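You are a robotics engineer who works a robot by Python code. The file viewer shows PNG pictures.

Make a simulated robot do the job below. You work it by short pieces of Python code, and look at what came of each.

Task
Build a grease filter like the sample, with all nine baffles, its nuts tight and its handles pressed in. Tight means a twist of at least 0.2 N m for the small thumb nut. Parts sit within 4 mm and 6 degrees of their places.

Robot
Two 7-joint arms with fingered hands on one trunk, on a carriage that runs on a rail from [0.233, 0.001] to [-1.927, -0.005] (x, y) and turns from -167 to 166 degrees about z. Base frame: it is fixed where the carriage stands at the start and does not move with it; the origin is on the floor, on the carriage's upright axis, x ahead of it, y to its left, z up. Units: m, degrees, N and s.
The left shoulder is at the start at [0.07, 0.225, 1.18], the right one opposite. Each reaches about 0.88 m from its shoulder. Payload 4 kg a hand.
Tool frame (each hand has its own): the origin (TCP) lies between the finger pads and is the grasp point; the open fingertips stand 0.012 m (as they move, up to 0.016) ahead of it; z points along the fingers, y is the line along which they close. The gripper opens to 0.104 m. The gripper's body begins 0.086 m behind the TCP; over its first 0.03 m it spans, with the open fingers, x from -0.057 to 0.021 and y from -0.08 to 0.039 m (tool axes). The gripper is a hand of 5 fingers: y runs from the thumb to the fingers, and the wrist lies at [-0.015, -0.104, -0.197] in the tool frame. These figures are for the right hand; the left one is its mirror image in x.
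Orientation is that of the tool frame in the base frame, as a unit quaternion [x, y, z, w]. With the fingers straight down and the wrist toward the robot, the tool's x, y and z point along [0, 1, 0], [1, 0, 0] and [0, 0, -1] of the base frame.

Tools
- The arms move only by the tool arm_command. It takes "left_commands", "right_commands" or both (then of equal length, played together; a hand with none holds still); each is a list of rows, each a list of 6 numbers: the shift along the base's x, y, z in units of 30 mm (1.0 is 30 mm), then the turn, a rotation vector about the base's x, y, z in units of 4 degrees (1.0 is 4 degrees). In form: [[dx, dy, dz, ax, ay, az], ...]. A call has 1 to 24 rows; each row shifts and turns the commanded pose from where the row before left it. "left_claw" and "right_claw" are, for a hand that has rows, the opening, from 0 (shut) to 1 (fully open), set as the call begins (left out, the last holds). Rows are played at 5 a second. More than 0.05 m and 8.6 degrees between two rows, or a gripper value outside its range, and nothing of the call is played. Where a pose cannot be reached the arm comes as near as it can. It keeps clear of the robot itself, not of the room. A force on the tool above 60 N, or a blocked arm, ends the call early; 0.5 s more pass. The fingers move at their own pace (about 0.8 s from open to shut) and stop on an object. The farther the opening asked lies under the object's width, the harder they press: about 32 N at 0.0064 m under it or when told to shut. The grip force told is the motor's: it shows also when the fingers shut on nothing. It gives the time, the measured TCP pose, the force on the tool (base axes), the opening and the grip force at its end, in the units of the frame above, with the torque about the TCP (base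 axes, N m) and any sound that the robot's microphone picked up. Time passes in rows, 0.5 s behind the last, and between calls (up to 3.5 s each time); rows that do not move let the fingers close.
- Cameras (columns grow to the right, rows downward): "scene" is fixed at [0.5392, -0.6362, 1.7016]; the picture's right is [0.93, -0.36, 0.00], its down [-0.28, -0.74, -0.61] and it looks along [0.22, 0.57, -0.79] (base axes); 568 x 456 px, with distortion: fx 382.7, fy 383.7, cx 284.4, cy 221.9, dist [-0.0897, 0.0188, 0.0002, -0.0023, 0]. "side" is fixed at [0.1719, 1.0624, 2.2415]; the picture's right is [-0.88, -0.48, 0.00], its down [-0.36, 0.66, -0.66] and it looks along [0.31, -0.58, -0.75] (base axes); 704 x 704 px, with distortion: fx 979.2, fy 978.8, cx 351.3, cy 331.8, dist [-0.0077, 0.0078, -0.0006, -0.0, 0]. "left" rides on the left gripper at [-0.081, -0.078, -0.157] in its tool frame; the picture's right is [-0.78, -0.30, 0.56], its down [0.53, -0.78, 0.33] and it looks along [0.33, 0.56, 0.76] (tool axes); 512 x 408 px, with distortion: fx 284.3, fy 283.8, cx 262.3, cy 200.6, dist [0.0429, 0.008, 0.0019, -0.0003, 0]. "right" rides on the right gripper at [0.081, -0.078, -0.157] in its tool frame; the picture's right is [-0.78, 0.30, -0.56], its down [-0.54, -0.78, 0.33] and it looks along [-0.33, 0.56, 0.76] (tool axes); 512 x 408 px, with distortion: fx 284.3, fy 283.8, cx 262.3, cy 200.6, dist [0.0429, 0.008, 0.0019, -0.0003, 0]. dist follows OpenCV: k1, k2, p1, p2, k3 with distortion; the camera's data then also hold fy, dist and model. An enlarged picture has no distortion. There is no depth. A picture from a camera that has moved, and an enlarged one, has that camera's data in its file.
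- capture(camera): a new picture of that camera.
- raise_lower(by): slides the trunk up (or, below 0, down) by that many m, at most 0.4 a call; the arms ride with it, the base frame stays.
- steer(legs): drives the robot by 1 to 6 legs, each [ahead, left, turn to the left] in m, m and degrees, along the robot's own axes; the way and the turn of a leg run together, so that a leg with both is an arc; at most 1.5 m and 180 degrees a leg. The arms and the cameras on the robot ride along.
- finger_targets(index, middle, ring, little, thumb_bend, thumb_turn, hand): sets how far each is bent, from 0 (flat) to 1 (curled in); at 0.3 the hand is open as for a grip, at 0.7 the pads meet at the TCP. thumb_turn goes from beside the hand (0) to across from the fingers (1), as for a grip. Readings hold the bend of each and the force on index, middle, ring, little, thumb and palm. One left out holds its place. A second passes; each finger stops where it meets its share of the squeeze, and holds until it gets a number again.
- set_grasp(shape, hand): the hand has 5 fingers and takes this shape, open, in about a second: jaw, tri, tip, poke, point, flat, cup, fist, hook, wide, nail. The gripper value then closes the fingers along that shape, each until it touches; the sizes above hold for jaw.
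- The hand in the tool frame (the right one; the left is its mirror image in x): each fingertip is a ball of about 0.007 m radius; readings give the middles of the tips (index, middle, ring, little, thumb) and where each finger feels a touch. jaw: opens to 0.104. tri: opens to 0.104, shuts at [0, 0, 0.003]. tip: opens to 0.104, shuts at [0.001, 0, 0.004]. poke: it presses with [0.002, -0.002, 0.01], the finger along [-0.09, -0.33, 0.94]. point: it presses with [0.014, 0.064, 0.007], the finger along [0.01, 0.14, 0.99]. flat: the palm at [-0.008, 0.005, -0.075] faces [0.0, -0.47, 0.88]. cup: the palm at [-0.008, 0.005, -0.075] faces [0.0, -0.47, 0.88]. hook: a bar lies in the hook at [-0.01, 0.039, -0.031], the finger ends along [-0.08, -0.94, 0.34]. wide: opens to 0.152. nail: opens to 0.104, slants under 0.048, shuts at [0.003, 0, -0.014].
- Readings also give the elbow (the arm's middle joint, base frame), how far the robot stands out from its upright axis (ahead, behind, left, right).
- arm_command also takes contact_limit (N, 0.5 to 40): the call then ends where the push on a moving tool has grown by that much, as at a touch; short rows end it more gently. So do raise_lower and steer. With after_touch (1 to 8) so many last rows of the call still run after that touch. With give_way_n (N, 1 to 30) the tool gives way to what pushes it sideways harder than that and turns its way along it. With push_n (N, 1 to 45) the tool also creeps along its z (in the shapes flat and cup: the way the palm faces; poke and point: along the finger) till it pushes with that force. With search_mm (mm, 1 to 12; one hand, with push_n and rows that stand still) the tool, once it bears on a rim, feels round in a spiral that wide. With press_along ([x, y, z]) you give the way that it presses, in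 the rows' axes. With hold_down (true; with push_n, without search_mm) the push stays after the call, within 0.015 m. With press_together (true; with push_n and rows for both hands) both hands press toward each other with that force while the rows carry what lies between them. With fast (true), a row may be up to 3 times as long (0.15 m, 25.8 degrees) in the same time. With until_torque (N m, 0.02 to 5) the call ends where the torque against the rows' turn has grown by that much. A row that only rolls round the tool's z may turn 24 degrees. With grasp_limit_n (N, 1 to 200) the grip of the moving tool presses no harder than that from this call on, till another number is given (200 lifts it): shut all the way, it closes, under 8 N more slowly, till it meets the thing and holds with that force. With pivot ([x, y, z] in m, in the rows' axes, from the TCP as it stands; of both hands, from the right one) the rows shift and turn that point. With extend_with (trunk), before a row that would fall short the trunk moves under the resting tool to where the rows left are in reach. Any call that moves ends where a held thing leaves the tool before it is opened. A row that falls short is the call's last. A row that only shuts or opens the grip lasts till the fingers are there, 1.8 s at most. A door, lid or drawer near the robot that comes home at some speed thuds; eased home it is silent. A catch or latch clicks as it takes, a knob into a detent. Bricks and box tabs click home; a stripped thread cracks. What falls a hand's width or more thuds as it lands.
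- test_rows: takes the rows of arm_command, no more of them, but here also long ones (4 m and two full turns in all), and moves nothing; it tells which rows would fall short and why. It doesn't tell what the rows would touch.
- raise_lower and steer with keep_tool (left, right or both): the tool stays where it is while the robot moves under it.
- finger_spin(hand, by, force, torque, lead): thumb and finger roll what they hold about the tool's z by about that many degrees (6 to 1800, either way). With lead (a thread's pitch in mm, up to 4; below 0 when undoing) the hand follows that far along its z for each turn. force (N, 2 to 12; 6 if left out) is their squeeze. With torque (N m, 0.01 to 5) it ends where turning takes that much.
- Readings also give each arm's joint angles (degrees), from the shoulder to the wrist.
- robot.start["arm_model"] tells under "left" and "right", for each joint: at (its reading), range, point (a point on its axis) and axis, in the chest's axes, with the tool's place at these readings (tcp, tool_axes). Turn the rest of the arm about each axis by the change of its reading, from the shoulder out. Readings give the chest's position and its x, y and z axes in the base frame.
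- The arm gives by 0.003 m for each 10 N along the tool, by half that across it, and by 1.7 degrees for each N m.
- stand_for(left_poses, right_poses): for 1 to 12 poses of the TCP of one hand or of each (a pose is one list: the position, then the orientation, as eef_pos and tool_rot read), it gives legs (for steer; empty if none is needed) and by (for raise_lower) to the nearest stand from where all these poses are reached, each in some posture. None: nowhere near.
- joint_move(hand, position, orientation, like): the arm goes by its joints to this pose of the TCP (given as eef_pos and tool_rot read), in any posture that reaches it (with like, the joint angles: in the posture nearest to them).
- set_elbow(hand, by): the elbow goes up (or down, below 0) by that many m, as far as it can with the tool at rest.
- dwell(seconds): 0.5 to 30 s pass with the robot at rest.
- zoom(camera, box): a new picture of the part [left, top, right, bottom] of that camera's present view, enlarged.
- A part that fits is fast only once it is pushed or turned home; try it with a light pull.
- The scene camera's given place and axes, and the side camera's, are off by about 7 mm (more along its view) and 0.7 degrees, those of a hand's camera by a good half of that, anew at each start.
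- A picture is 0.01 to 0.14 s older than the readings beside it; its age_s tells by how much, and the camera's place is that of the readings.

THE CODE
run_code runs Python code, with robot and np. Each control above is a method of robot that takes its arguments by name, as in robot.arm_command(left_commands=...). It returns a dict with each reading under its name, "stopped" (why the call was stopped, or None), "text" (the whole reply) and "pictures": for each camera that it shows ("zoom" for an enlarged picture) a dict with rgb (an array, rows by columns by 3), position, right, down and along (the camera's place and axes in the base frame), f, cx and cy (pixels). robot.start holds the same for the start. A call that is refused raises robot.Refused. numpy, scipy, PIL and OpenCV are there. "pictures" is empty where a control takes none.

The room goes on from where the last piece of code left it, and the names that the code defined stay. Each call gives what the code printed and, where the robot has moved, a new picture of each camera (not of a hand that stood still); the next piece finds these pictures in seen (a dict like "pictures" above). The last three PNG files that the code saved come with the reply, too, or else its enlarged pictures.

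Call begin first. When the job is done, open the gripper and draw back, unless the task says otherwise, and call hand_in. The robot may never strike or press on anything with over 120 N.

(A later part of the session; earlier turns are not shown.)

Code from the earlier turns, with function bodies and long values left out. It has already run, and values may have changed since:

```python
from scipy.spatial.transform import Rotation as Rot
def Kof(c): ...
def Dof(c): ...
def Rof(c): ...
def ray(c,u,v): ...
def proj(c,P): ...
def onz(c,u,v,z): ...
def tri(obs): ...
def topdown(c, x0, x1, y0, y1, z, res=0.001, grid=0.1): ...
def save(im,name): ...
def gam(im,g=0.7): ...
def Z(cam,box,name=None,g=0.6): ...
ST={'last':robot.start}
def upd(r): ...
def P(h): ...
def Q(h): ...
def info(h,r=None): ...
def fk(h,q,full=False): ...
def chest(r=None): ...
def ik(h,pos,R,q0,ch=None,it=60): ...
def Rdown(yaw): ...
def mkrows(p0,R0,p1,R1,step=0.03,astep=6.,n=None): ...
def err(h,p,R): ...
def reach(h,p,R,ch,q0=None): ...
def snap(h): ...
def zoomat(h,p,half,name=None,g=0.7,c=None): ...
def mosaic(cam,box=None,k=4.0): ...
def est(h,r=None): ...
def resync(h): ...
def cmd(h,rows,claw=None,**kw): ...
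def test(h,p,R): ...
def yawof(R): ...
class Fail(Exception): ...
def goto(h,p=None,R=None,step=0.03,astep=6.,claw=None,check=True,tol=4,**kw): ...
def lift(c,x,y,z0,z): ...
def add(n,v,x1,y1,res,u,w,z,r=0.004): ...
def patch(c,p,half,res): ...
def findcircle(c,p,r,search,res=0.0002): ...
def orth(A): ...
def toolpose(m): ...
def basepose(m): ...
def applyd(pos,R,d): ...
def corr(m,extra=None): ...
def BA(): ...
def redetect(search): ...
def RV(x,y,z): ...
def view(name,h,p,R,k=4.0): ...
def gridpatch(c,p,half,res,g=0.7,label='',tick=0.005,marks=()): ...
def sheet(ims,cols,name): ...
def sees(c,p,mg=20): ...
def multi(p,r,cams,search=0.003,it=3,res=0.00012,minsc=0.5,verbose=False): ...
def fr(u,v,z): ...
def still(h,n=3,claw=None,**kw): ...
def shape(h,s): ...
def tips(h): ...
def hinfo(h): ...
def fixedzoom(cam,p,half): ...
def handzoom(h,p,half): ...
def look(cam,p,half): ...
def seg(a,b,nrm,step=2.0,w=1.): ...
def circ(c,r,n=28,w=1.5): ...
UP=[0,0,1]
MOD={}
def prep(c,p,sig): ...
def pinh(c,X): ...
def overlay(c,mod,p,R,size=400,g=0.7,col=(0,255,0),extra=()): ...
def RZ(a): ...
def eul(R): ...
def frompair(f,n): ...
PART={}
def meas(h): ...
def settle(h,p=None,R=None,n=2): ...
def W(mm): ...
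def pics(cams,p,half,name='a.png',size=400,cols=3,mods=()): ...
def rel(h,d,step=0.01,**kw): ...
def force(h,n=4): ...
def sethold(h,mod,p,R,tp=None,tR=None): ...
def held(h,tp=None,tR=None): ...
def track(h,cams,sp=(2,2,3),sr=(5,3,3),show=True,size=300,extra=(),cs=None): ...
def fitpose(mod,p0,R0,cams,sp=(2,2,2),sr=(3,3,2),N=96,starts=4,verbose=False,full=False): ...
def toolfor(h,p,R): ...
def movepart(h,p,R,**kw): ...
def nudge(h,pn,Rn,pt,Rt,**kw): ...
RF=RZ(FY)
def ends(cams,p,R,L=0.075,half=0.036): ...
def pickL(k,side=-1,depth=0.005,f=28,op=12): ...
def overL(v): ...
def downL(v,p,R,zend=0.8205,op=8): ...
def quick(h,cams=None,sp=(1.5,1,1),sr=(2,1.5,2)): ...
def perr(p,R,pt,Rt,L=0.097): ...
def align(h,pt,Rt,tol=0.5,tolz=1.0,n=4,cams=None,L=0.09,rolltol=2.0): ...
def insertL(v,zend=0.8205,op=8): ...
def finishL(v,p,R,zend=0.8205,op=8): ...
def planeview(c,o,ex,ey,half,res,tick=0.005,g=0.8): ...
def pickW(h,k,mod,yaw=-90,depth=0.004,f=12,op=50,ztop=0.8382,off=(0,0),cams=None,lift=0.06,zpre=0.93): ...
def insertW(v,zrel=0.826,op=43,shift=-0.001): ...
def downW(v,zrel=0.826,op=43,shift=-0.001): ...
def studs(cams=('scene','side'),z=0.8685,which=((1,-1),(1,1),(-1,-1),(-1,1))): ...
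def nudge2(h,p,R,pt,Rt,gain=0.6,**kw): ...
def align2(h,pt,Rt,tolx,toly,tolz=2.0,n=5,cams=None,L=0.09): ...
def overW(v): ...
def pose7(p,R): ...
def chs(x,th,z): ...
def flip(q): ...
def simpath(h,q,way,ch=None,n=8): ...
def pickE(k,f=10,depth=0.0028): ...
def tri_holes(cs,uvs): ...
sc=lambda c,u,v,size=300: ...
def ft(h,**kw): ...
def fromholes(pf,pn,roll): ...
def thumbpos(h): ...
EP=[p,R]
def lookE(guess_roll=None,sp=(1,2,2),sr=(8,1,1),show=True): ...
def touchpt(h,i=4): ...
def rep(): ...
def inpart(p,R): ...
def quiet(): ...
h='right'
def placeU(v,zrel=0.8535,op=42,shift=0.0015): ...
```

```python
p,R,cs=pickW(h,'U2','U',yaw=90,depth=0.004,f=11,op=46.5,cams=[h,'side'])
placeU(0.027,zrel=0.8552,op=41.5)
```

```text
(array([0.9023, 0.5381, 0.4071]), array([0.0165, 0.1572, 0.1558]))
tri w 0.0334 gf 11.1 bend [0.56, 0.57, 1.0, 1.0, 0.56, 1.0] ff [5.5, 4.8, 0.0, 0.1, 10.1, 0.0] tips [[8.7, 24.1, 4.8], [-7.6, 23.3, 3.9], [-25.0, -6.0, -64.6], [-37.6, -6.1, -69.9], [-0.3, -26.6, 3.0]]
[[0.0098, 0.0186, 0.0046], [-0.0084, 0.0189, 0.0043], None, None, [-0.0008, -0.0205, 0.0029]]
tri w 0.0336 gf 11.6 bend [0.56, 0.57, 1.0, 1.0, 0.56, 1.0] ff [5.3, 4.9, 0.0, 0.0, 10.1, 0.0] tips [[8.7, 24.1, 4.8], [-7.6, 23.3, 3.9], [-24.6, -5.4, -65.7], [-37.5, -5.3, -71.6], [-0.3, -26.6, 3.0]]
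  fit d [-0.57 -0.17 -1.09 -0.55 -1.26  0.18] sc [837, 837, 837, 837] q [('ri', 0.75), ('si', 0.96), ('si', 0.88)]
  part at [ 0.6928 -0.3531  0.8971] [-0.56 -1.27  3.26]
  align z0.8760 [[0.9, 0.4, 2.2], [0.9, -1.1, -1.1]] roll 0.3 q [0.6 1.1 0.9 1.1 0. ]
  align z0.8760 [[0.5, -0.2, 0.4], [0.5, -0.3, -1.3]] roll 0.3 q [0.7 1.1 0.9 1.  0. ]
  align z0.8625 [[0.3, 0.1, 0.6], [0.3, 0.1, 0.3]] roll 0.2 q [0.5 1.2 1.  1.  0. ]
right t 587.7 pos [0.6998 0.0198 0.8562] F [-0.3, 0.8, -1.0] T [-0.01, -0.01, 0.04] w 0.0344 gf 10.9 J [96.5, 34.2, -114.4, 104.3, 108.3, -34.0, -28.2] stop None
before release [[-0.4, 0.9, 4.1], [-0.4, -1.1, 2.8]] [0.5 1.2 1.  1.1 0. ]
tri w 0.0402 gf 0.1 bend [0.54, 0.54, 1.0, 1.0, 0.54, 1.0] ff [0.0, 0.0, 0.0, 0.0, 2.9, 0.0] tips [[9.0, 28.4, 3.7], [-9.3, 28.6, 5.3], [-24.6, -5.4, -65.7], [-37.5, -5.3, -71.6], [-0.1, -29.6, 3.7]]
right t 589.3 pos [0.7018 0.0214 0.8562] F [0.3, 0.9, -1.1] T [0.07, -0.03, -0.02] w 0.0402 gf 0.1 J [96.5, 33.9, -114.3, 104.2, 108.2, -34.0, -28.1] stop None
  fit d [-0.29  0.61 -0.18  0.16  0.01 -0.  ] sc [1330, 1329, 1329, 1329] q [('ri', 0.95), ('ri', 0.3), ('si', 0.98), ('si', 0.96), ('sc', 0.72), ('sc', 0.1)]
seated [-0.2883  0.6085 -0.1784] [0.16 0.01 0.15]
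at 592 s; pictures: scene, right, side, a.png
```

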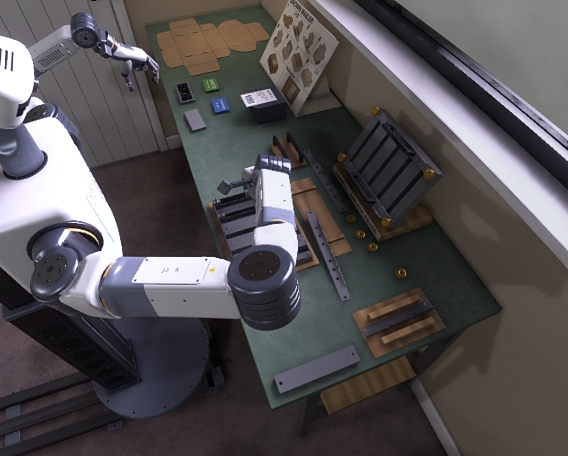

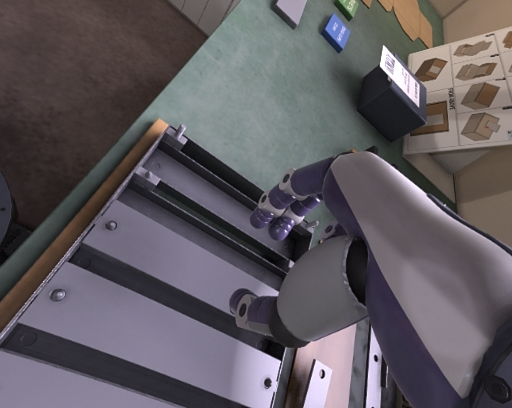

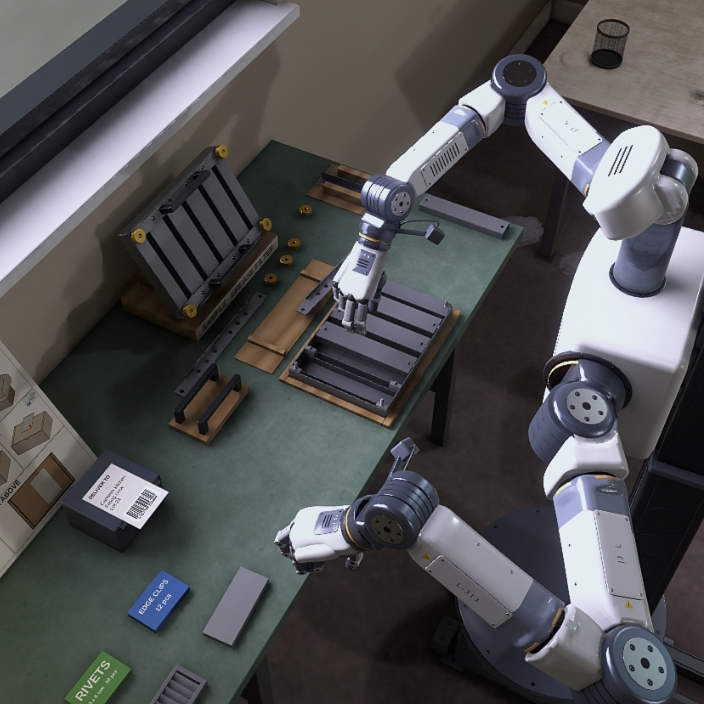

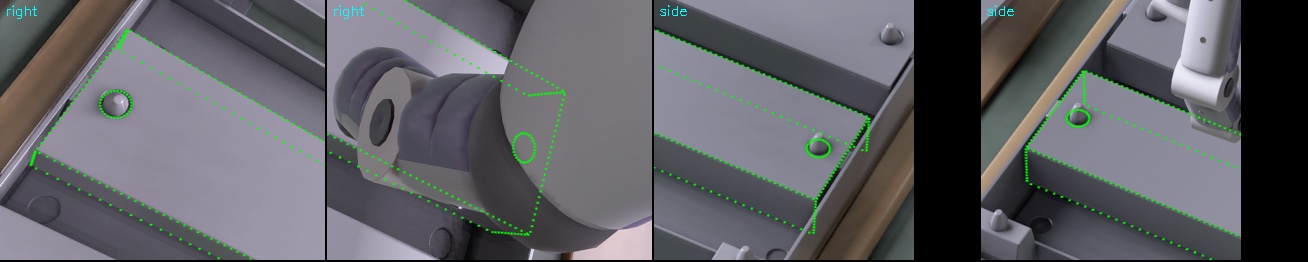

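```python
p,R,cs=pickW(h,'U3','U',yaw=90,depth=0.006,f=11,op=48,cams=[h,'side'],lift=0.03)
movepart(h,[0.695,-0.235,0.868],RZ(0),step=0.02); movepart(h,[0.695,-0.235,0.846],RZ(0),step=0.008)
r=rel(h,[0,0,-0.011],0.002,contact_limit=2.5); p,R=held(h); still(h,5,W(50)); rel(h,[0,0,0.02],0.007); rel(h,[0,0,0.08],0.02)
cs=ends([h,'side'],p,R); PART['U3']=fitpose('U',[p[0],p[1],0.8382],RZ(0),cs,(1.5,1.5,.5),(.5,.5,1.5),verbose=True); print(PART['U3'][0],eul(PART['U3'][1]))
def simR(h,q,way,ch=None,n=8):
    out=[]; p0,R0=way[0]; q,e=ik(h,p0,R0,q,ch,100); out.append((q.round(),round(float(e),4)))
    for p1,R1 in way[1:]:
        em=0; rv=(R1*R0.inv()).as_rotvec()
        for t in np.arange(1,n+1)/n:
            q,e=ik(h,np.array(p0)*(1-t)+np.array(p1)*t,Rot.from_rotvec(rv*t)*R0,q,ch,25); em=max(em,e)
        out.append((q.round(),round(float(em),4))); p0,R0=p1,R1
    return out
qr=ST['last']['right_joint angles']; ql=ST['last']['left_joint angles']
for Hc in ([0.70,0.25,0.93],[0.70,0.0,0.95]):
    print('right',Hc)
    for o in simR('right',qr,[([0.72,-0.38,0.85],Rdown(90)),([0.72,-0.35,0.95],Rdown(0)),([0.75,-0.3,0.96],Rdown(-90)),([0.72,-0.15,0.96],RV(50,0,0)*Rdown(-90)),(Hc,RV(80,0,0)*Rdown(-90))]): print('  ',o)
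    for nm,q0 in(('same',ql),('flip',flip(ql))):
        print('left',nm)
        for o in simR('left',q0,[([0.65,0.45,1.0],Rdown(30)),([0.70,0.4,0.96],RV(-79,0,0)*Rdown(90)),(Hc,RV(-79,0,0)*Rdown(90)),([0.70,0.2,0.92],Rdown(90)),([0.70,0.12,0.86],RV(17,0,0)*Rdown(90))]): print('  ',o)
quiet()
```

```text
(array([ 1.095 , -0.594 ,  0.4427]), array([ 0.2403, -0.2514, -0.1684]))
tri w 0.0348 gf 11.2 bend [0.57, 0.57, 1.0, 1.0, 0.56, 1.0] ff [5.9, 4.8, 0.1, 0.0, 10.3, 0.0] tips [[8.6, 23.3, 4.7], [-8.2, 25.2, 4.0], [-25.1, -4.8, -63.7], [-36.2, -5.3, -69.3], [-0.1, -25.7, 2.0]]
[[0.009, 0.0203, 0.0036], [-0.0075, 0.0198, 0.0041], None, None, [-0.0005, -0.0205, 0.0034]]
tri w 0.0347 gf 11.2 bend [0.57, 0.57, 1.0, 1.0, 0.56, 1.0] ff [5.6, 4.7, 0.1, 0.0, 10.4, 0.0] tips [[8.6, 23.3, 4.7], [-8.2, 25.2, 4.0], [-25.4, -4.8, -65.2], [-37.0, -5.8, -69.5], [-0.1, -25.7, 2.0]]
  fit d [ 0.05  0.76 -0.2  -0.14  0.1   0.46] sc [961, 960, 960, 961] q [('ri', 0.58), ('si', 1.11), ('si', 1.11)]
  part at [ 0.6968 -0.4174  0.8674] [-0.46  0.66  0.6 ]
STOPPED stopped in row 6 (right hand): the force on the tool changed by as much as was asked; the commanded pose now lies on the row's line, as far along as the tool got
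  fit d [-0.7  -0.88 -0.22  0.41  0.21 -0.85] sc [1108, 1108, 1108, 1108] q [('ri', 1.07), ('ri', 0.22), ('si', 1.06), ('si', 0.9)]
[ 0.6959 -0.2348  0.838 ] [ 0.41  0.22 -0.84]
right [0.7, 0.25, 0.93]
   (array([ 54.,  77., -62.,  86., 120., -76., -84.]), 0.0)
   (array([ 50.,  91., -49., 125.,  66., -63.,  46.]), 0.0)
   (array([ 111.,   51., -114.,  107.,   80., -110.,  145.]), 0.0)
   (array([ 96.,  62., -92., 114., 101., -81., 146.]), 0.0)
   (array([ 54.,   6., -59.,  94.,  63., -72., 166.]), 0.0)
left same
   (array([ 83.,  87., -71., 126.,  64., -83.,  63.]), 0.0)
   (array([ 71.,  71., -71.,  78., 126., -89.,  90.]), 0.0)
   (array([ 58.,  64., -59.,  99., 115., -76., 111.]), 0.0)
   (array([ 111.,   21., -120.,  105.,   93., -100.,  162.]), 0.0)
   (array([ 104.,   -6., -128.,   87.,   99., -105.,  168.]), 0.0)
left flip
   (array([  85.,   87.,  -73.,  126., -116.,   83., -116.]), 0.0)
   (array([ 78.,  72., -81.,  78., -51.,  87., -91.]), 0.0)
   (array([ 70.,  66., -76.,  99., -59.,  70., -72.]), 0.0)
   (array([ 112.,   20., -121.,  105.,  -86.,   99.,  -19.]), 0.0)
   (array([ 104.,   -6., -128.,   87.,  -82.,  106.,  -11.]), 0.0)
right [0.7, 0.0, 0.95]
   (array([ 54.,  77., -62.,  86., 120., -76., -84.]), 0.0)
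   (array([ 50.,  91., -49., 125.,  66., -63.,  46.]), 0.0)
   (array([ 111.,   51., -114.,  107.,   80., -110.,  145.]), 0.0)
   (array([ 96.,  62., -92., 114., 101., -81., 146.]), 0.0)
   (array([ 75.,  55., -81., 117., 100., -52., 150.]), 0.0)
left same
   (array([ 83.,  87., -71., 126.,  64., -83.,  63.]), 0.0)
   (array([ 71.,  71., -71.,  78., 126., -89.,  90.]), 0.0)
   (array([ 71.,  38., -75., 108.,  98., -61., 148.]), 0.0)
   (array([ 112.,   20., -121.,  105.,   94.,  -99.,  161.]), 0.0)
   (array([ 104.,   -6., -128.,   87.,   99., -105.,  168.]), 0.0)
left flip
   (array([  85.,   87.,  -73.,  126., -116.,   83., -116.]), 0.0)
   (array([ 78.,  72., -81.,  78., -51.,  87., -91.]), 0.0)
   (array([ 75.,  38., -80., 108., -80.,  57., -32.]), 0.0)
   (array([ 113.,   20., -121.,  105.,  -85.,   98.,  -19.]), 0.0)
   (array([ 104.,   -6., -128.,   87.,  -82.,  106.,  -11.]), 0.0)
at 613 s; pictures: scene, right, side, a.png
```

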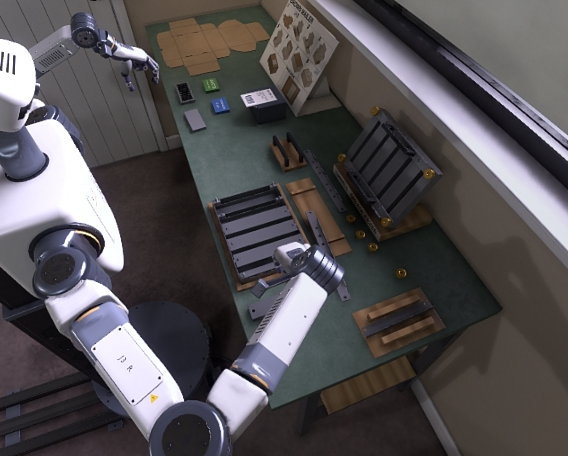

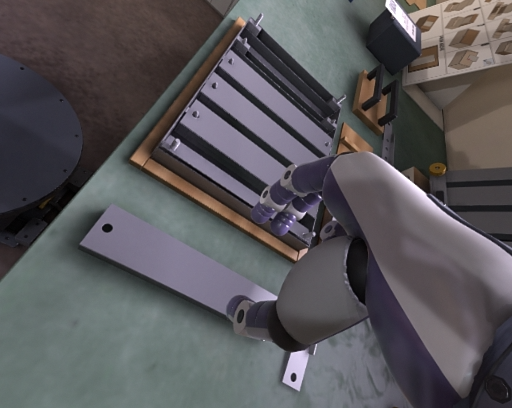

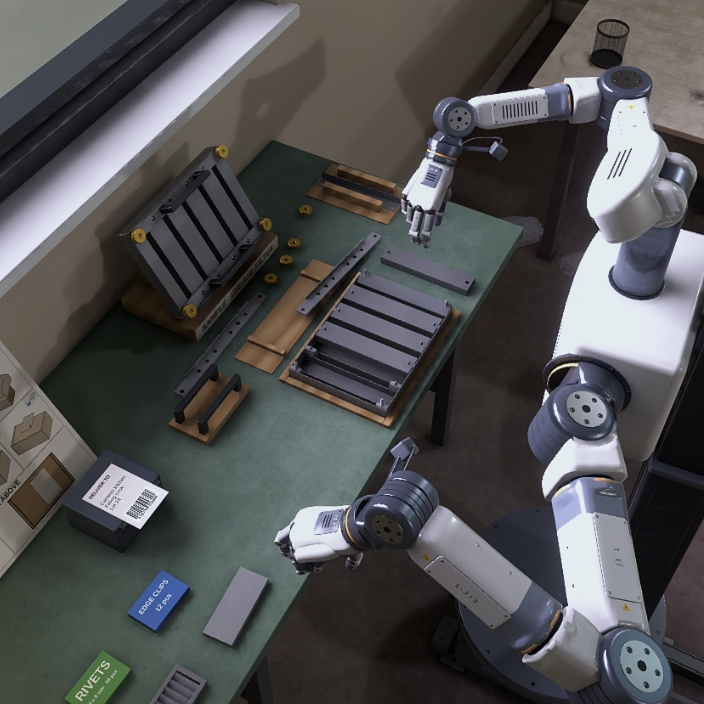

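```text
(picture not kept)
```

```python
DN=[0,0,-1]
def circn(c,r,n,w,nrm):
    a=circ(c,r,n,w); a[:,6:12]=np.r_[nrm,nrm]; return a
MOD['E']=np.vstack([circ([s*88,0,0],3.8,28,3) for s in(1,-1)]+[circn([s*88,0,-1.2],3.8,28,3,DN) for s in(1,-1)]+
 [seg([-97,20,0],[97,20,0],[UP,[0,1,0]],2),seg([-97,-7.3,0],[97,-7.3,0],UP,2),seg([-97,-7.3,-1.2],[97,-7.3,-1.2],DN,2),seg([-97,20,-18],[97,20,-18],[DN,[0,1,0]],3),seg([-97,18.8,-18],[97,18.8,-18],[DN,[0,-1,0]],3)]+
 [seg([s*97,-7.3,0],[s*97,20,0],UP,1.5) for s in(1,-1)]+[seg([s*97,-7.3,-1.2],[s*97,18.8,-1.2],DN,1.5) for s in(1,-1)]+
 [seg([s*97,20,0],[s*97,20,-18],[0,1,0],1.5) for s in(1,-1)]+[seg([s*97,18.8,-1.2],[s*97,18.8,-18],[0,-1,0],1.5) for s in(1,-1)])
p0,R0=np.array([0.9322,-0.3705,0.824]),RZ(1.43)*RV(180,0,0)
cs=ends([h,'side','scene'],p0,R0); p,R=fitpose('E',p0,R0,cs,(1.5,1.5,.5),(1,.5,1),verbose=True); print(p,eul(R)); EP[:]=[p,R]
g=p+R.apply([-0.0865,0.0194,-0.013]); g[2]+=0.0036; print(g); Rg=RZ(1.4)*Rdown(-90)
goto(h,[0.74,-0.33,0.96],Rdown(0)); goto(h,[g[0]-0.03,g[1],0.94],Rg); shape(h,'tip'); still(h,4,W(11))
goto(h,g+[0,0,0.025],Rg,step=0.015); print(settle(h,n=1)); r=goto(h,g,Rg,step=0.005,contact_limit=2.5); hinfo(h)
cs=pics([h,'scene','side'],g,0.03)
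```

```text
fit d [-0.45 -0.05  0.07 -0.14 -0.05  0.03] sc [955, 955, 955, 954] q [('si', 0.88), ('si', 0.65), ('sc', 0.66), ('sc', 0.68)]
[ 0.9318 -0.3705  0.8239] [179.86   0.05   1.4 ]
[ 0.8458 -0.3919  0.8407]
(array([ 0.2437, -0.7169,  0.6166]), array([-0.0034, -0.2671, -0.1067]))
tip w 0.011 gf 0.1 bend [0.65, 0.93, 0.95, 0.96, 0.66, 1.0] ff [0.1, 0.1, 0.0, 0.1, 0.1, 0.0] tips [[1.2, 13.0, 3.8], [-8.7, -3.0, -47.0], [-24.9, -7.1, -54.5], [-36.2, -7.8, -62.0], [-0.6, -13.0, 3.7]]
at 627 s; pictures: scene, right, side, a.png
```

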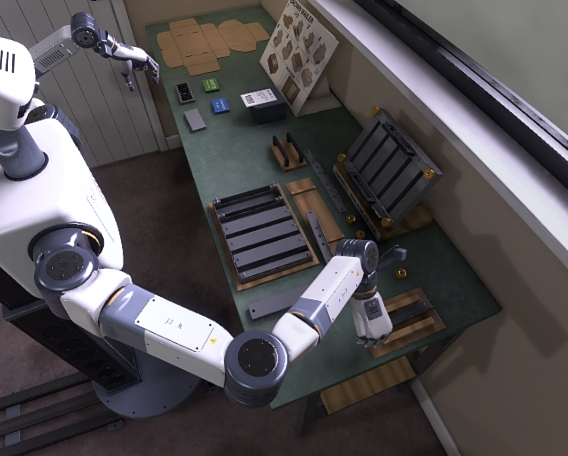

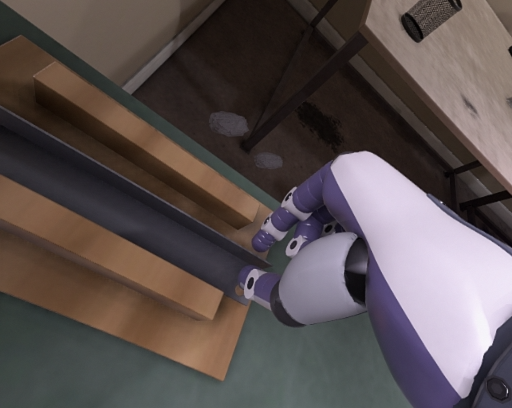

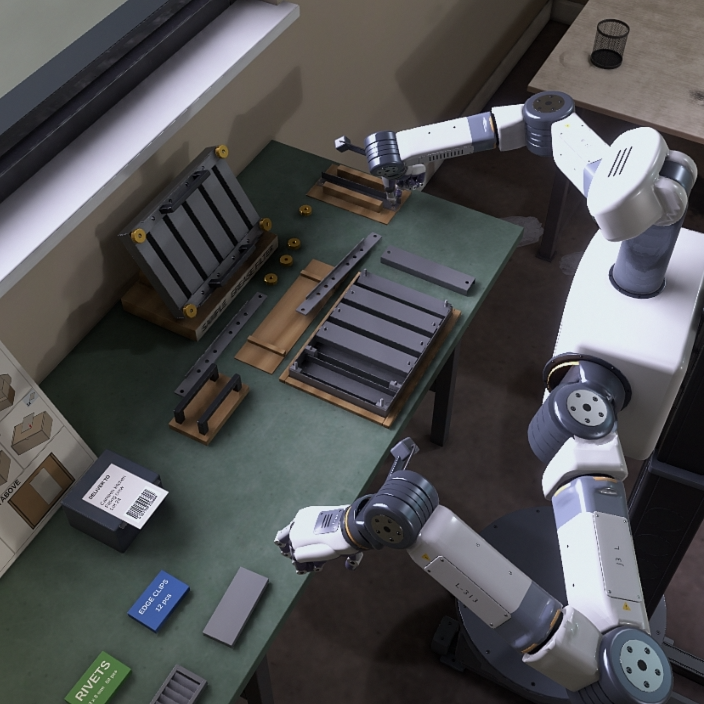

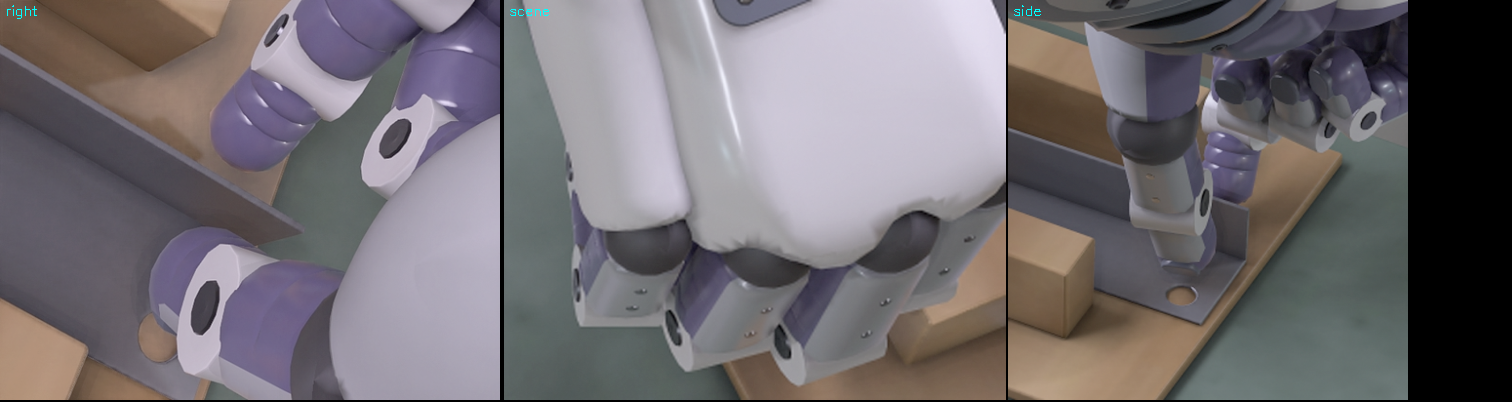

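```python
still(h,7,0.0,grasp_limit_n=6); hinfo(h)
sethold(h,'E',*EP); d=RZ(1.4).apply([-1,0,0])
r=rel(h,d*0.06,0.005,contact_limit=4); p,R,q=quick(h,[h,'side','scene'],sp=(2,2,1.5),sr=(5,1.5,2)); print(p,eul(R),q.round(1)); hinfo(h)
if not r['stopped'] and abs(p[1]+0.372)<0.006:
    r=rel(h,d*0.146,0.005,contact_limit=4); p,R,cs=track(h,[h,'side','scene'],sp=(2,3,2),sr=(6,2,3),size=260); hinfo(h)
```

```text
tip w 0.0 gf 5.7 bend [0.67, 1.0, 1.0, 1.0, 0.7, 1.0] ff [7.9, 0.0, 0.1, 0.0, 7.8, 0.0] tips [[1.8, 5.7, 3.2], [-8.8, -3.5, -57.1], [-25.5, -6.1, -64.2], [-36.6, -6.8, -68.5], [0.6, -7.6, 2.9]]
[ 0.872  -0.371   0.8241] [-179.99   -0.37    1.99] [0.7 0.9 0.4 0.1 0.8]
tip w 0.0 gf 6.3 bend [0.68, 1.0, 1.0, 1.0, 0.7, 1.0] ff [8.1, 0.0, 0.0, 0.0, 8.1, 0.0] tips [[3.0, 3.8, 3.4], [-9.1, -1.8, -58.9], [-25.5, -3.9, -66.2], [-37.0, -4.8, -69.9], [1.0, -7.1, 2.3]]
  fit d [-0.53 -3.56  2.6   0.07 -1.17 -2.14] sc [1277, 1277, 1277, 1277] q [('ri', 0.95), ('si', 1.12), ('si', 0.95), ('sc', 0.14), ('sc', 0.84)]
  part at [ 0.7237 -0.3697  0.8216] [-179.82    0.94    4.17]
tip w 0.0 gf 6.1 bend [0.68, 1.0, 1.0, 1.0, 0.7, 1.0] ff [8.6, 0.0, 0.0, 0.0, 8.6, 0.0] tips [[3.0, 3.8, 3.4], [-9.1, -1.8, -58.9], [-25.5, -3.9, -66.2], [-37.0, -4.8, -69.9], [1.2, -6.8, 4.3]]
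at 639 s; pictures: scene, right, side, a.png
```

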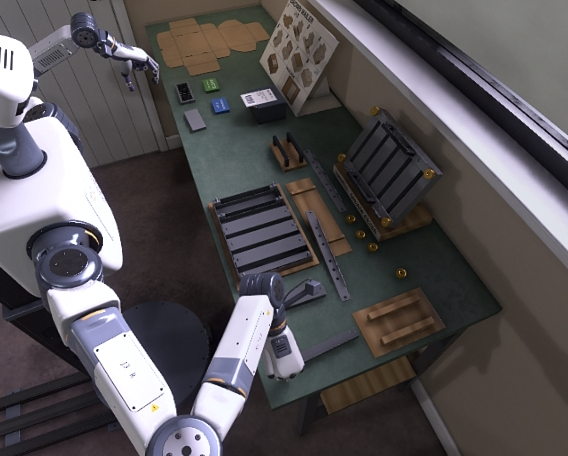

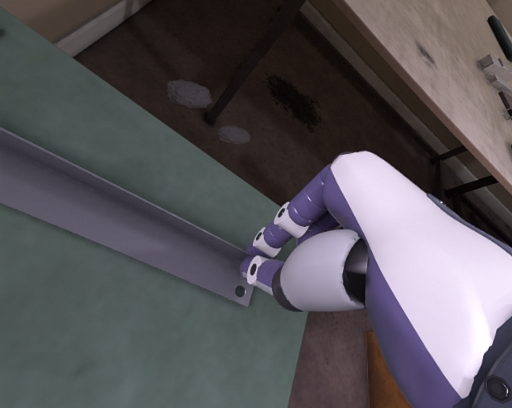

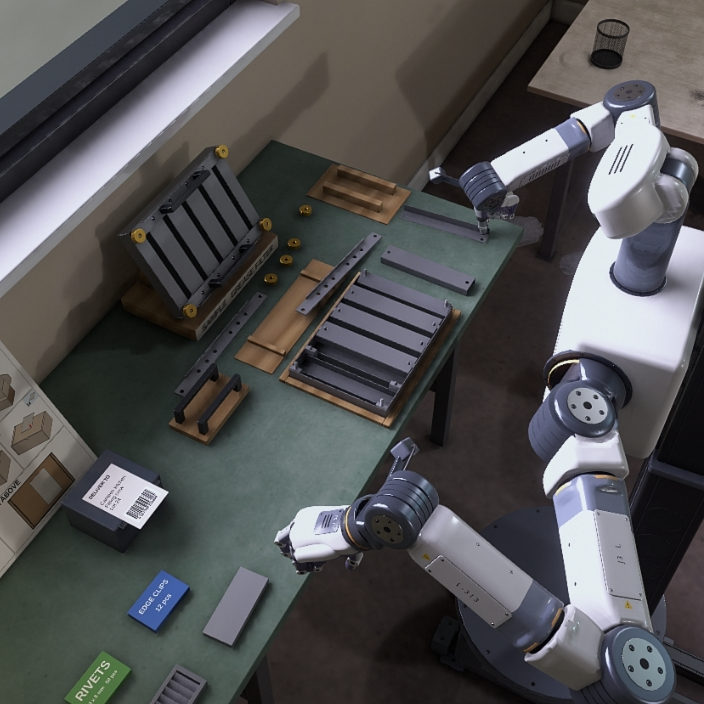

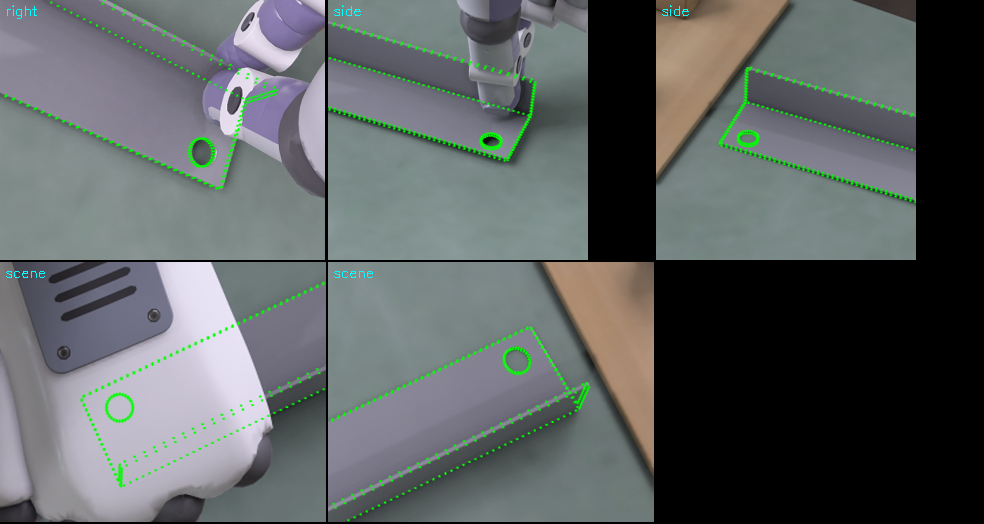

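```python
rel(h,[0,0,-0.003],0.0015,check=False); still(h,5,W(14)); rel(h,[0,0,0.02],0.007); rel(h,[0,0,0.08],0.02); shape(h,'tri'); still(h,4,W(12))
goto(h,[0.70,-0.38,0.96],Rdown(0)); goto(h,[0.70,-0.39,0.95],Rdown(92))
p0,R0=np.array([0.7237,-0.3697,0.820]),RZ(4.2)*RV(180,0,0)
cs=ends([h,'side'],p0,R0); p,R=fitpose('E',p0,R0,cs,(1.5,1.5,.5),(1,.5,1.5),verbose=True); print(p,eul(R)); EP[:]=[p,R]
L='left'; goto(L,[0.60,0.52,1.10],Rdown(30)); q,e=ik(L,[0.60,0.52,1.10],Rdown(30),flip(ST['last']['left_joint angles'])); print(q,e)
r=upd(robot.joint_move(hand=L,position=[0.60,0.52,1.10],orientation=list(map(float,Rdown(30).as_quat())),like=list(map(float,q)))); resync(L); info(L)
goto(L,[0.68,0.44,1.0],RV(-40,0,0)*Rdown(75)); goto(L,[0.70,0.36,0.95],RV(-79,0,0)*Rdown(90),claw=W(42)); info(L); print(ST['last']['left_elbow']); quiet()
```

```text
fit d [-0.13 -0.52 -0.17  0.16  0.02  0.15] sc [1079, 1079, 1080, 1079] q [('ri', 0.92), ('ri', 0.39), ('si', 1.1), ('si', 0.97)]
[ 0.7235 -0.3692  0.8202] [-179.84   -0.02    4.05]
[  86.3226   95.1833  -57.5537  118.247  -103.1473   89.758  -134.9077] 3.514143020499534e-16
left t 663.5 pos [0.6008 0.5202 1.0993] F [0.2, -0.5, -0.5] T [0.01, -0.01, 0.0] w 0.0592 gf 0.2 J [76.6, 95.8, -47.8, 118.3, -102.2, 89.3, -134.7] stop None
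left t 667.8 pos [0.6995 0.3605 0.9508] F [0.7, -0.1, 0.4] T [-0.02, 0.0, 0.04] w 0.0408 gf 0.1 J [59.5, 69.5, -57.6, 84.8, -58.7, 87.2, -83.1] stop None
[0.3646, 0.5533, 1.0815]
at 668 s; pictures: scene, right, left, side, a.png
```

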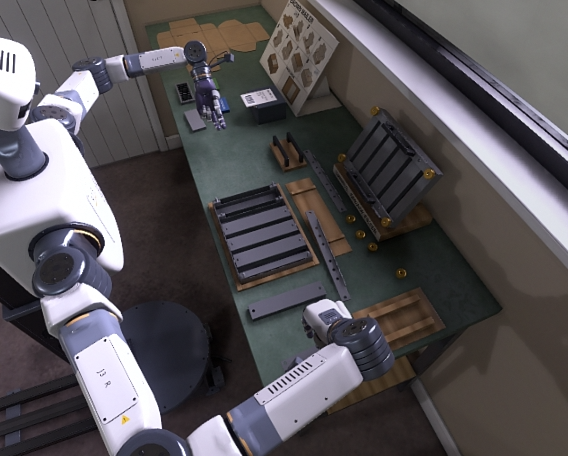

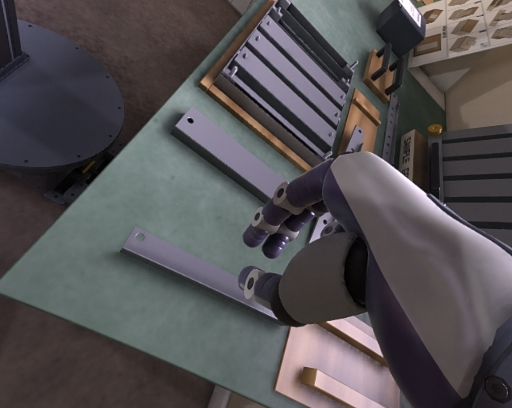

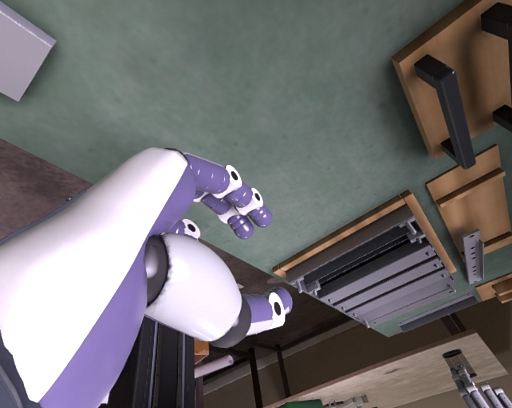

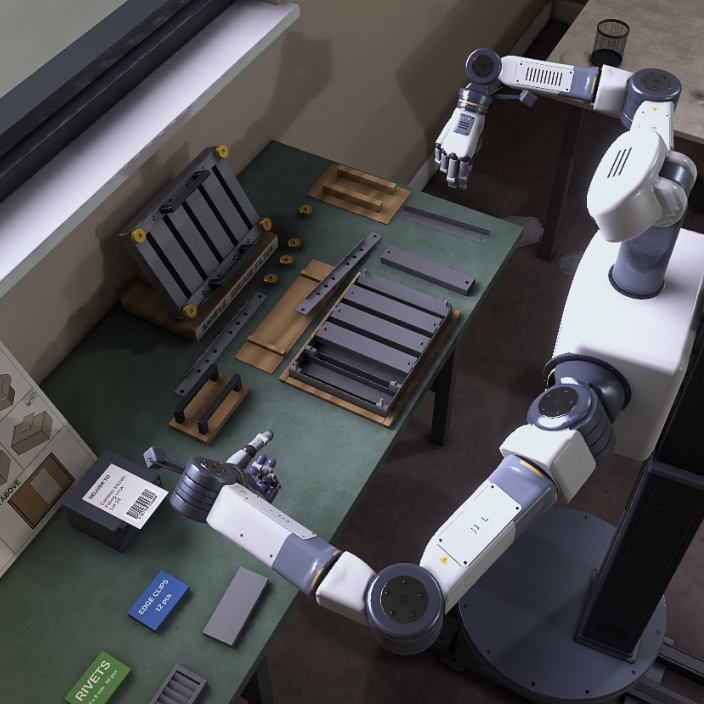

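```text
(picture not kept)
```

```python
for k in MOD: print(k, MOD[k][:,:3].min(0)*1000, MOD[k][:,:3].max(0)*1000, len(MOD[k]))
print(EP[0], eul(EP[1]))
```

```text
L [-97.  -20.   -1.2] [97.  20.  16.8] 542
U [-97. -20. -18.] [97. 20.  0.] 478
E [-97.   -7.3 -18. ] [97. 20.  0.] 647
S [-143.5  -12.     0. ] [143.5  12.    8. ] 427
[ 0.7235 -0.3692  0.8202] [-179.84   -0.02    4.05]
at 668 s; pictures: none, as the robot has not moved
```

```python
s=robot.capture(camera='scene')['pictures']['scene']; d=robot.capture(camera='side')['pictures']['side']
save(s['rgb'],'b.png'); save(d['rgb'],'c.png')
h='right'; lookE(); info('right'); info('left'); hinfo('right')
```

```text
fit d [ 0.13  0.31  0.33  0.04 -0.06  0.04] sc [1306, 1306, 1307, 1306] q [('ri', 0.85), ('ri', 0.39), ('sc', 0.59), ('sc', 0.09), ('si', 1.12), ('si', 0.98)]
  E [ 0.7237 -0.3695  0.8198] [-179.8     0.04    4.01] flbot [ 0.7251 -0.3895  0.8378]
right t 667.8 pos [ 0.6993 -0.3898  0.9512] F [0.2, 0.5, 0.0] T [0.0, -0.02, 0.01] w 0.0097 gf 0.0 J [95.1, 83.3, -94.3, 91.1, 127.1, -84.0, -80.8] stop None
left t 667.8 pos [0.6995 0.3605 0.9508] F [0.7, -0.1, 0.4] T [-0.02, 0.0, 0.04] w 0.0408 gf 0.1 J [59.5, 69.5, -57.6, 84.8, -58.7, 87.2, -83.1] stop None
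tri w 0.0097 gf 0.0 bend [0.65, 0.65, 0.95, 0.96, 0.66, 1.0] ff [0.0, 0.1, 0.0, 0.0, 0.0, 0.0] tips [[8.1, 13.3, 3.8], [-9.1, 12.3, 4.1], [-24.7, -6.4, -55.7], [-37.3, -8.0, -61.9], [0.1, -14.3, 2.6]]
at 668 s; pictures: b.png, c.png, a.png
```

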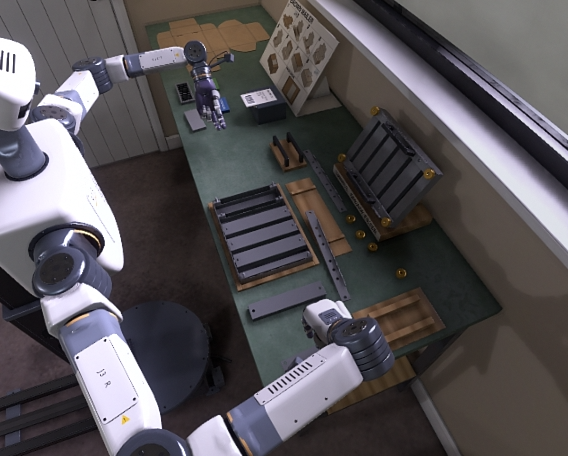

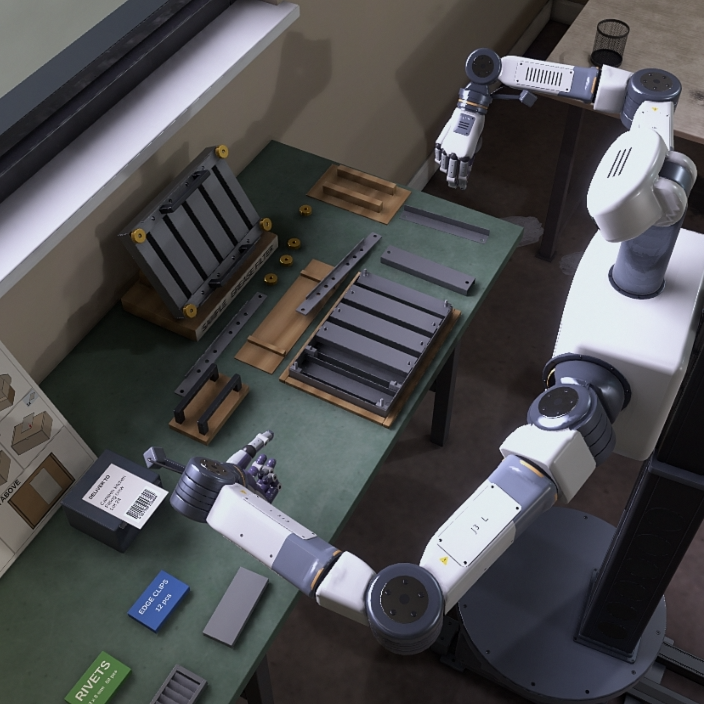

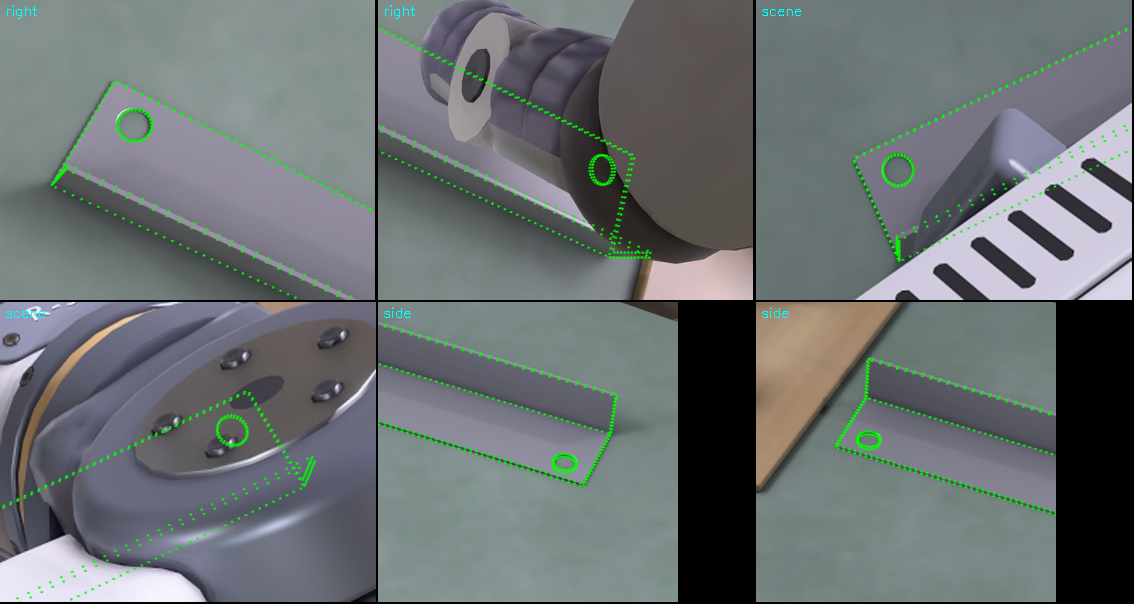

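```python
h='right'; resync(h)
p,R=EP; p=p.copy(); p[2]=0.8201; R=RZ(4.03)*RV(180,0,0); EP[:]=[p,R]
g=p+R.apply([0.020,0.0194,-0.0166]); Rg=Rdown(94.03); print(g)
goto(h,[g[0],g[1],0.90],Rg); goto(h,[g[0],g[1],0.860],Rg,step=0.015); print(settle(h,n=1))
r=goto(h,g,Rg,step=0.005,contact_limit=2.5); info(h); hinfo(h); inpart(*EP)
cs=pics(['right','side','scene'],g,0.035,mods=[('E',p,R,(0,255,0))])
```

```text
[ 0.745  -0.3874  0.8367]
(array([ 0.4239,  0.0449, -0.611 ]), array([0.2384, 0.2077, 0.2093]))
right t 672.6 pos [ 0.7449 -0.3871  0.8369] F [0.0, 0.3, 0.2] T [-0.02, -0.01, -0.02] w 0.0097 gf 0.2 J [80.8, 72.2, -96.4, 76.7, 129.1, -74.7, -95.0] stop None
tri w 0.0097 gf 0.2 bend [0.65, 0.65, 0.95, 0.96, 0.66, 1.0] ff [0.0, 0.0, 0.1, 0.0, 0.1, 0.1] tips [[8.1, 13.3, 3.8], [-9.1, 12.3, 4.1], [-24.7, -6.4, -55.7], [-37.3, -8.0, -61.9], [0.1, -14.3, 2.6]]
tips in part [[11.5, 5.7, -13.2], [28.7, 6.7, -12.8], [19.5, 33.3, -14.4]] touch [None, None, None]
at 673 s; pictures: scene, right, side, a.png
```

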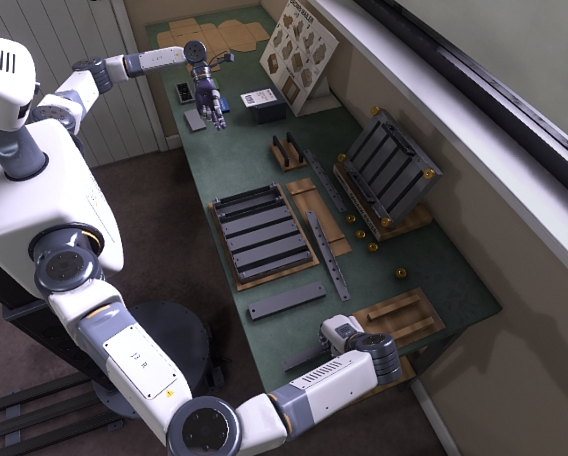

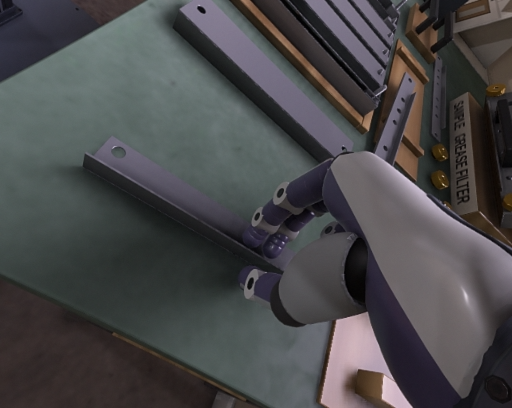

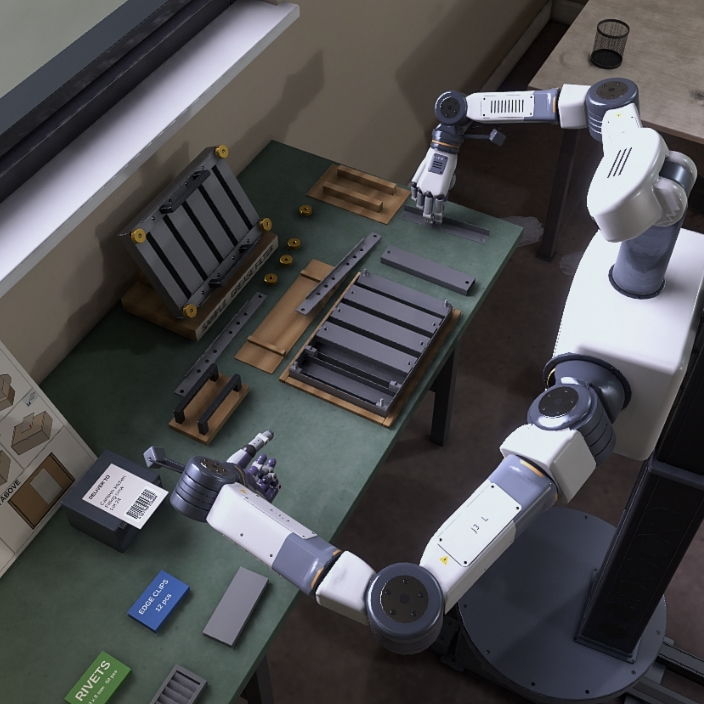

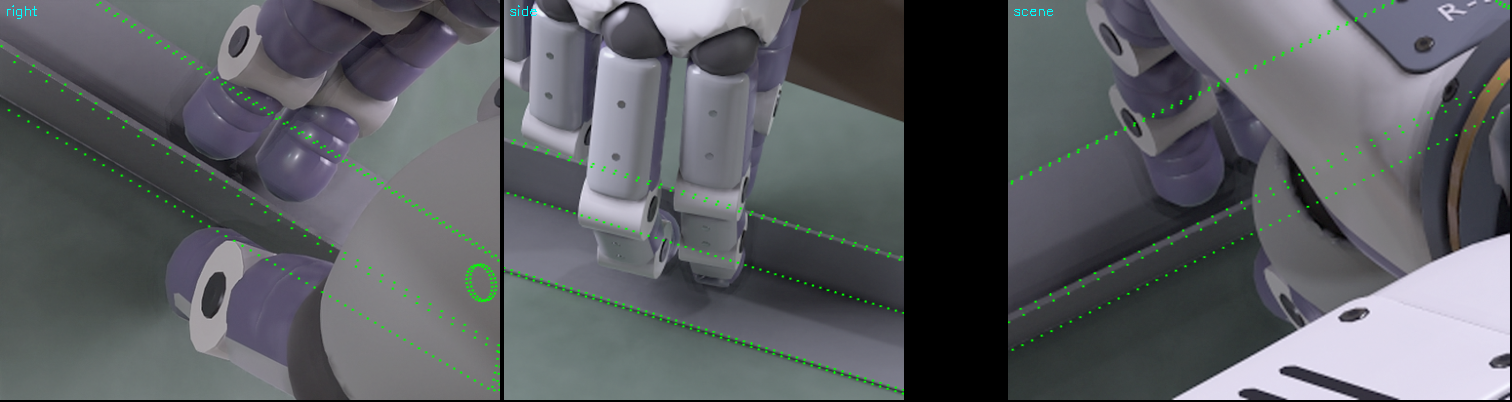

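```python
r=rel(h,[0,0,-0.0015],0.001,contact_limit=2); info(h)
sethold(h,'E',*EP)
still(h,6,0.0,grasp_limit_n=16); hinfo(h); info(h); inpart(*EP)
rel(h,[0,0,0.012],0.004); still(h,2); hinfo(h)
p,R,cs=track(h,['right','side'],sp=(1.5,2,2),sr=(8,2,2)); inpart(p,R)
```

```text
right t 673.2 pos [ 0.7444 -0.3897  0.8347] F [-0.1, 0.3, 0.3] T [-0.02, 0.01, 0.0] w 0.0097 gf 0.1 J [80.7, 72.2, -96.4, 76.6, 129.1, -74.6, -95.2] stop None
tri w 0.0 gf 16.1 bend [0.7, 0.7, 1.0, 1.0, 0.71, 1.0] ff [6.2, 7.7, 0.0, 0.0, 13.7, 0.1] tips [[8.3, 5.0, 3.2], [-9.2, 5.7, 3.1], [-25.8, -6.3, -63.9], [-37.0, -6.9, -68.7], [-0.1, -5.2, 2.0]]
right t 675.1 pos [ 0.7453 -0.3874  0.834 ] F [-0.1, 0.2, 0.8] T [0.01, -0.01, 0.05] w 0.0 gf 16.1 J [80.6, 72.2, -96.4, 76.7, 129.1, -74.4, -95.2] stop None
tips in part [[12.1, 14.5, -10.8], [29.6, 13.7, -10.9], [20.5, 24.7, -12.0]] touch [[12.2, 20.3, -10.1], [29.1, 17.3, -11.8], [20.3, 19.9, -11.5]]
tri w 0.0 gf 16.0 bend [0.7, 0.71, 1.0, 1.0, 0.71, 1.0] ff [6.9, 6.9, 0.0, 0.1, 13.8, 0.1] tips [[8.3, 5.0, 3.2], [-9.2, 5.7, 3.1], [-25.1, -4.0, -65.5], [-36.9, -5.0, -70.7], [-0.1, -5.2, 2.0]]
  fit d [ 0.46  2.79  0.75 -5.64  0.26 -1.63] sc [959, 959, 959, 959] q [('ri', 0.84), ('si', 1.21), ('si', 0.92)]
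  part at [ 0.7241 -0.3711  0.8306] [174.39  -0.23   5.73]
tips in part [[11.1, 14.7, -11.4], [28.7, 14.4, -11.4], [19.3, 25.1, -11.6]] touch [[11.1, 18.9, -10.0], [28.0, 18.9, -10.7], [19.9, 20.7, -11.4]]
at 677 s; pictures: scene, right, side, a.png
```

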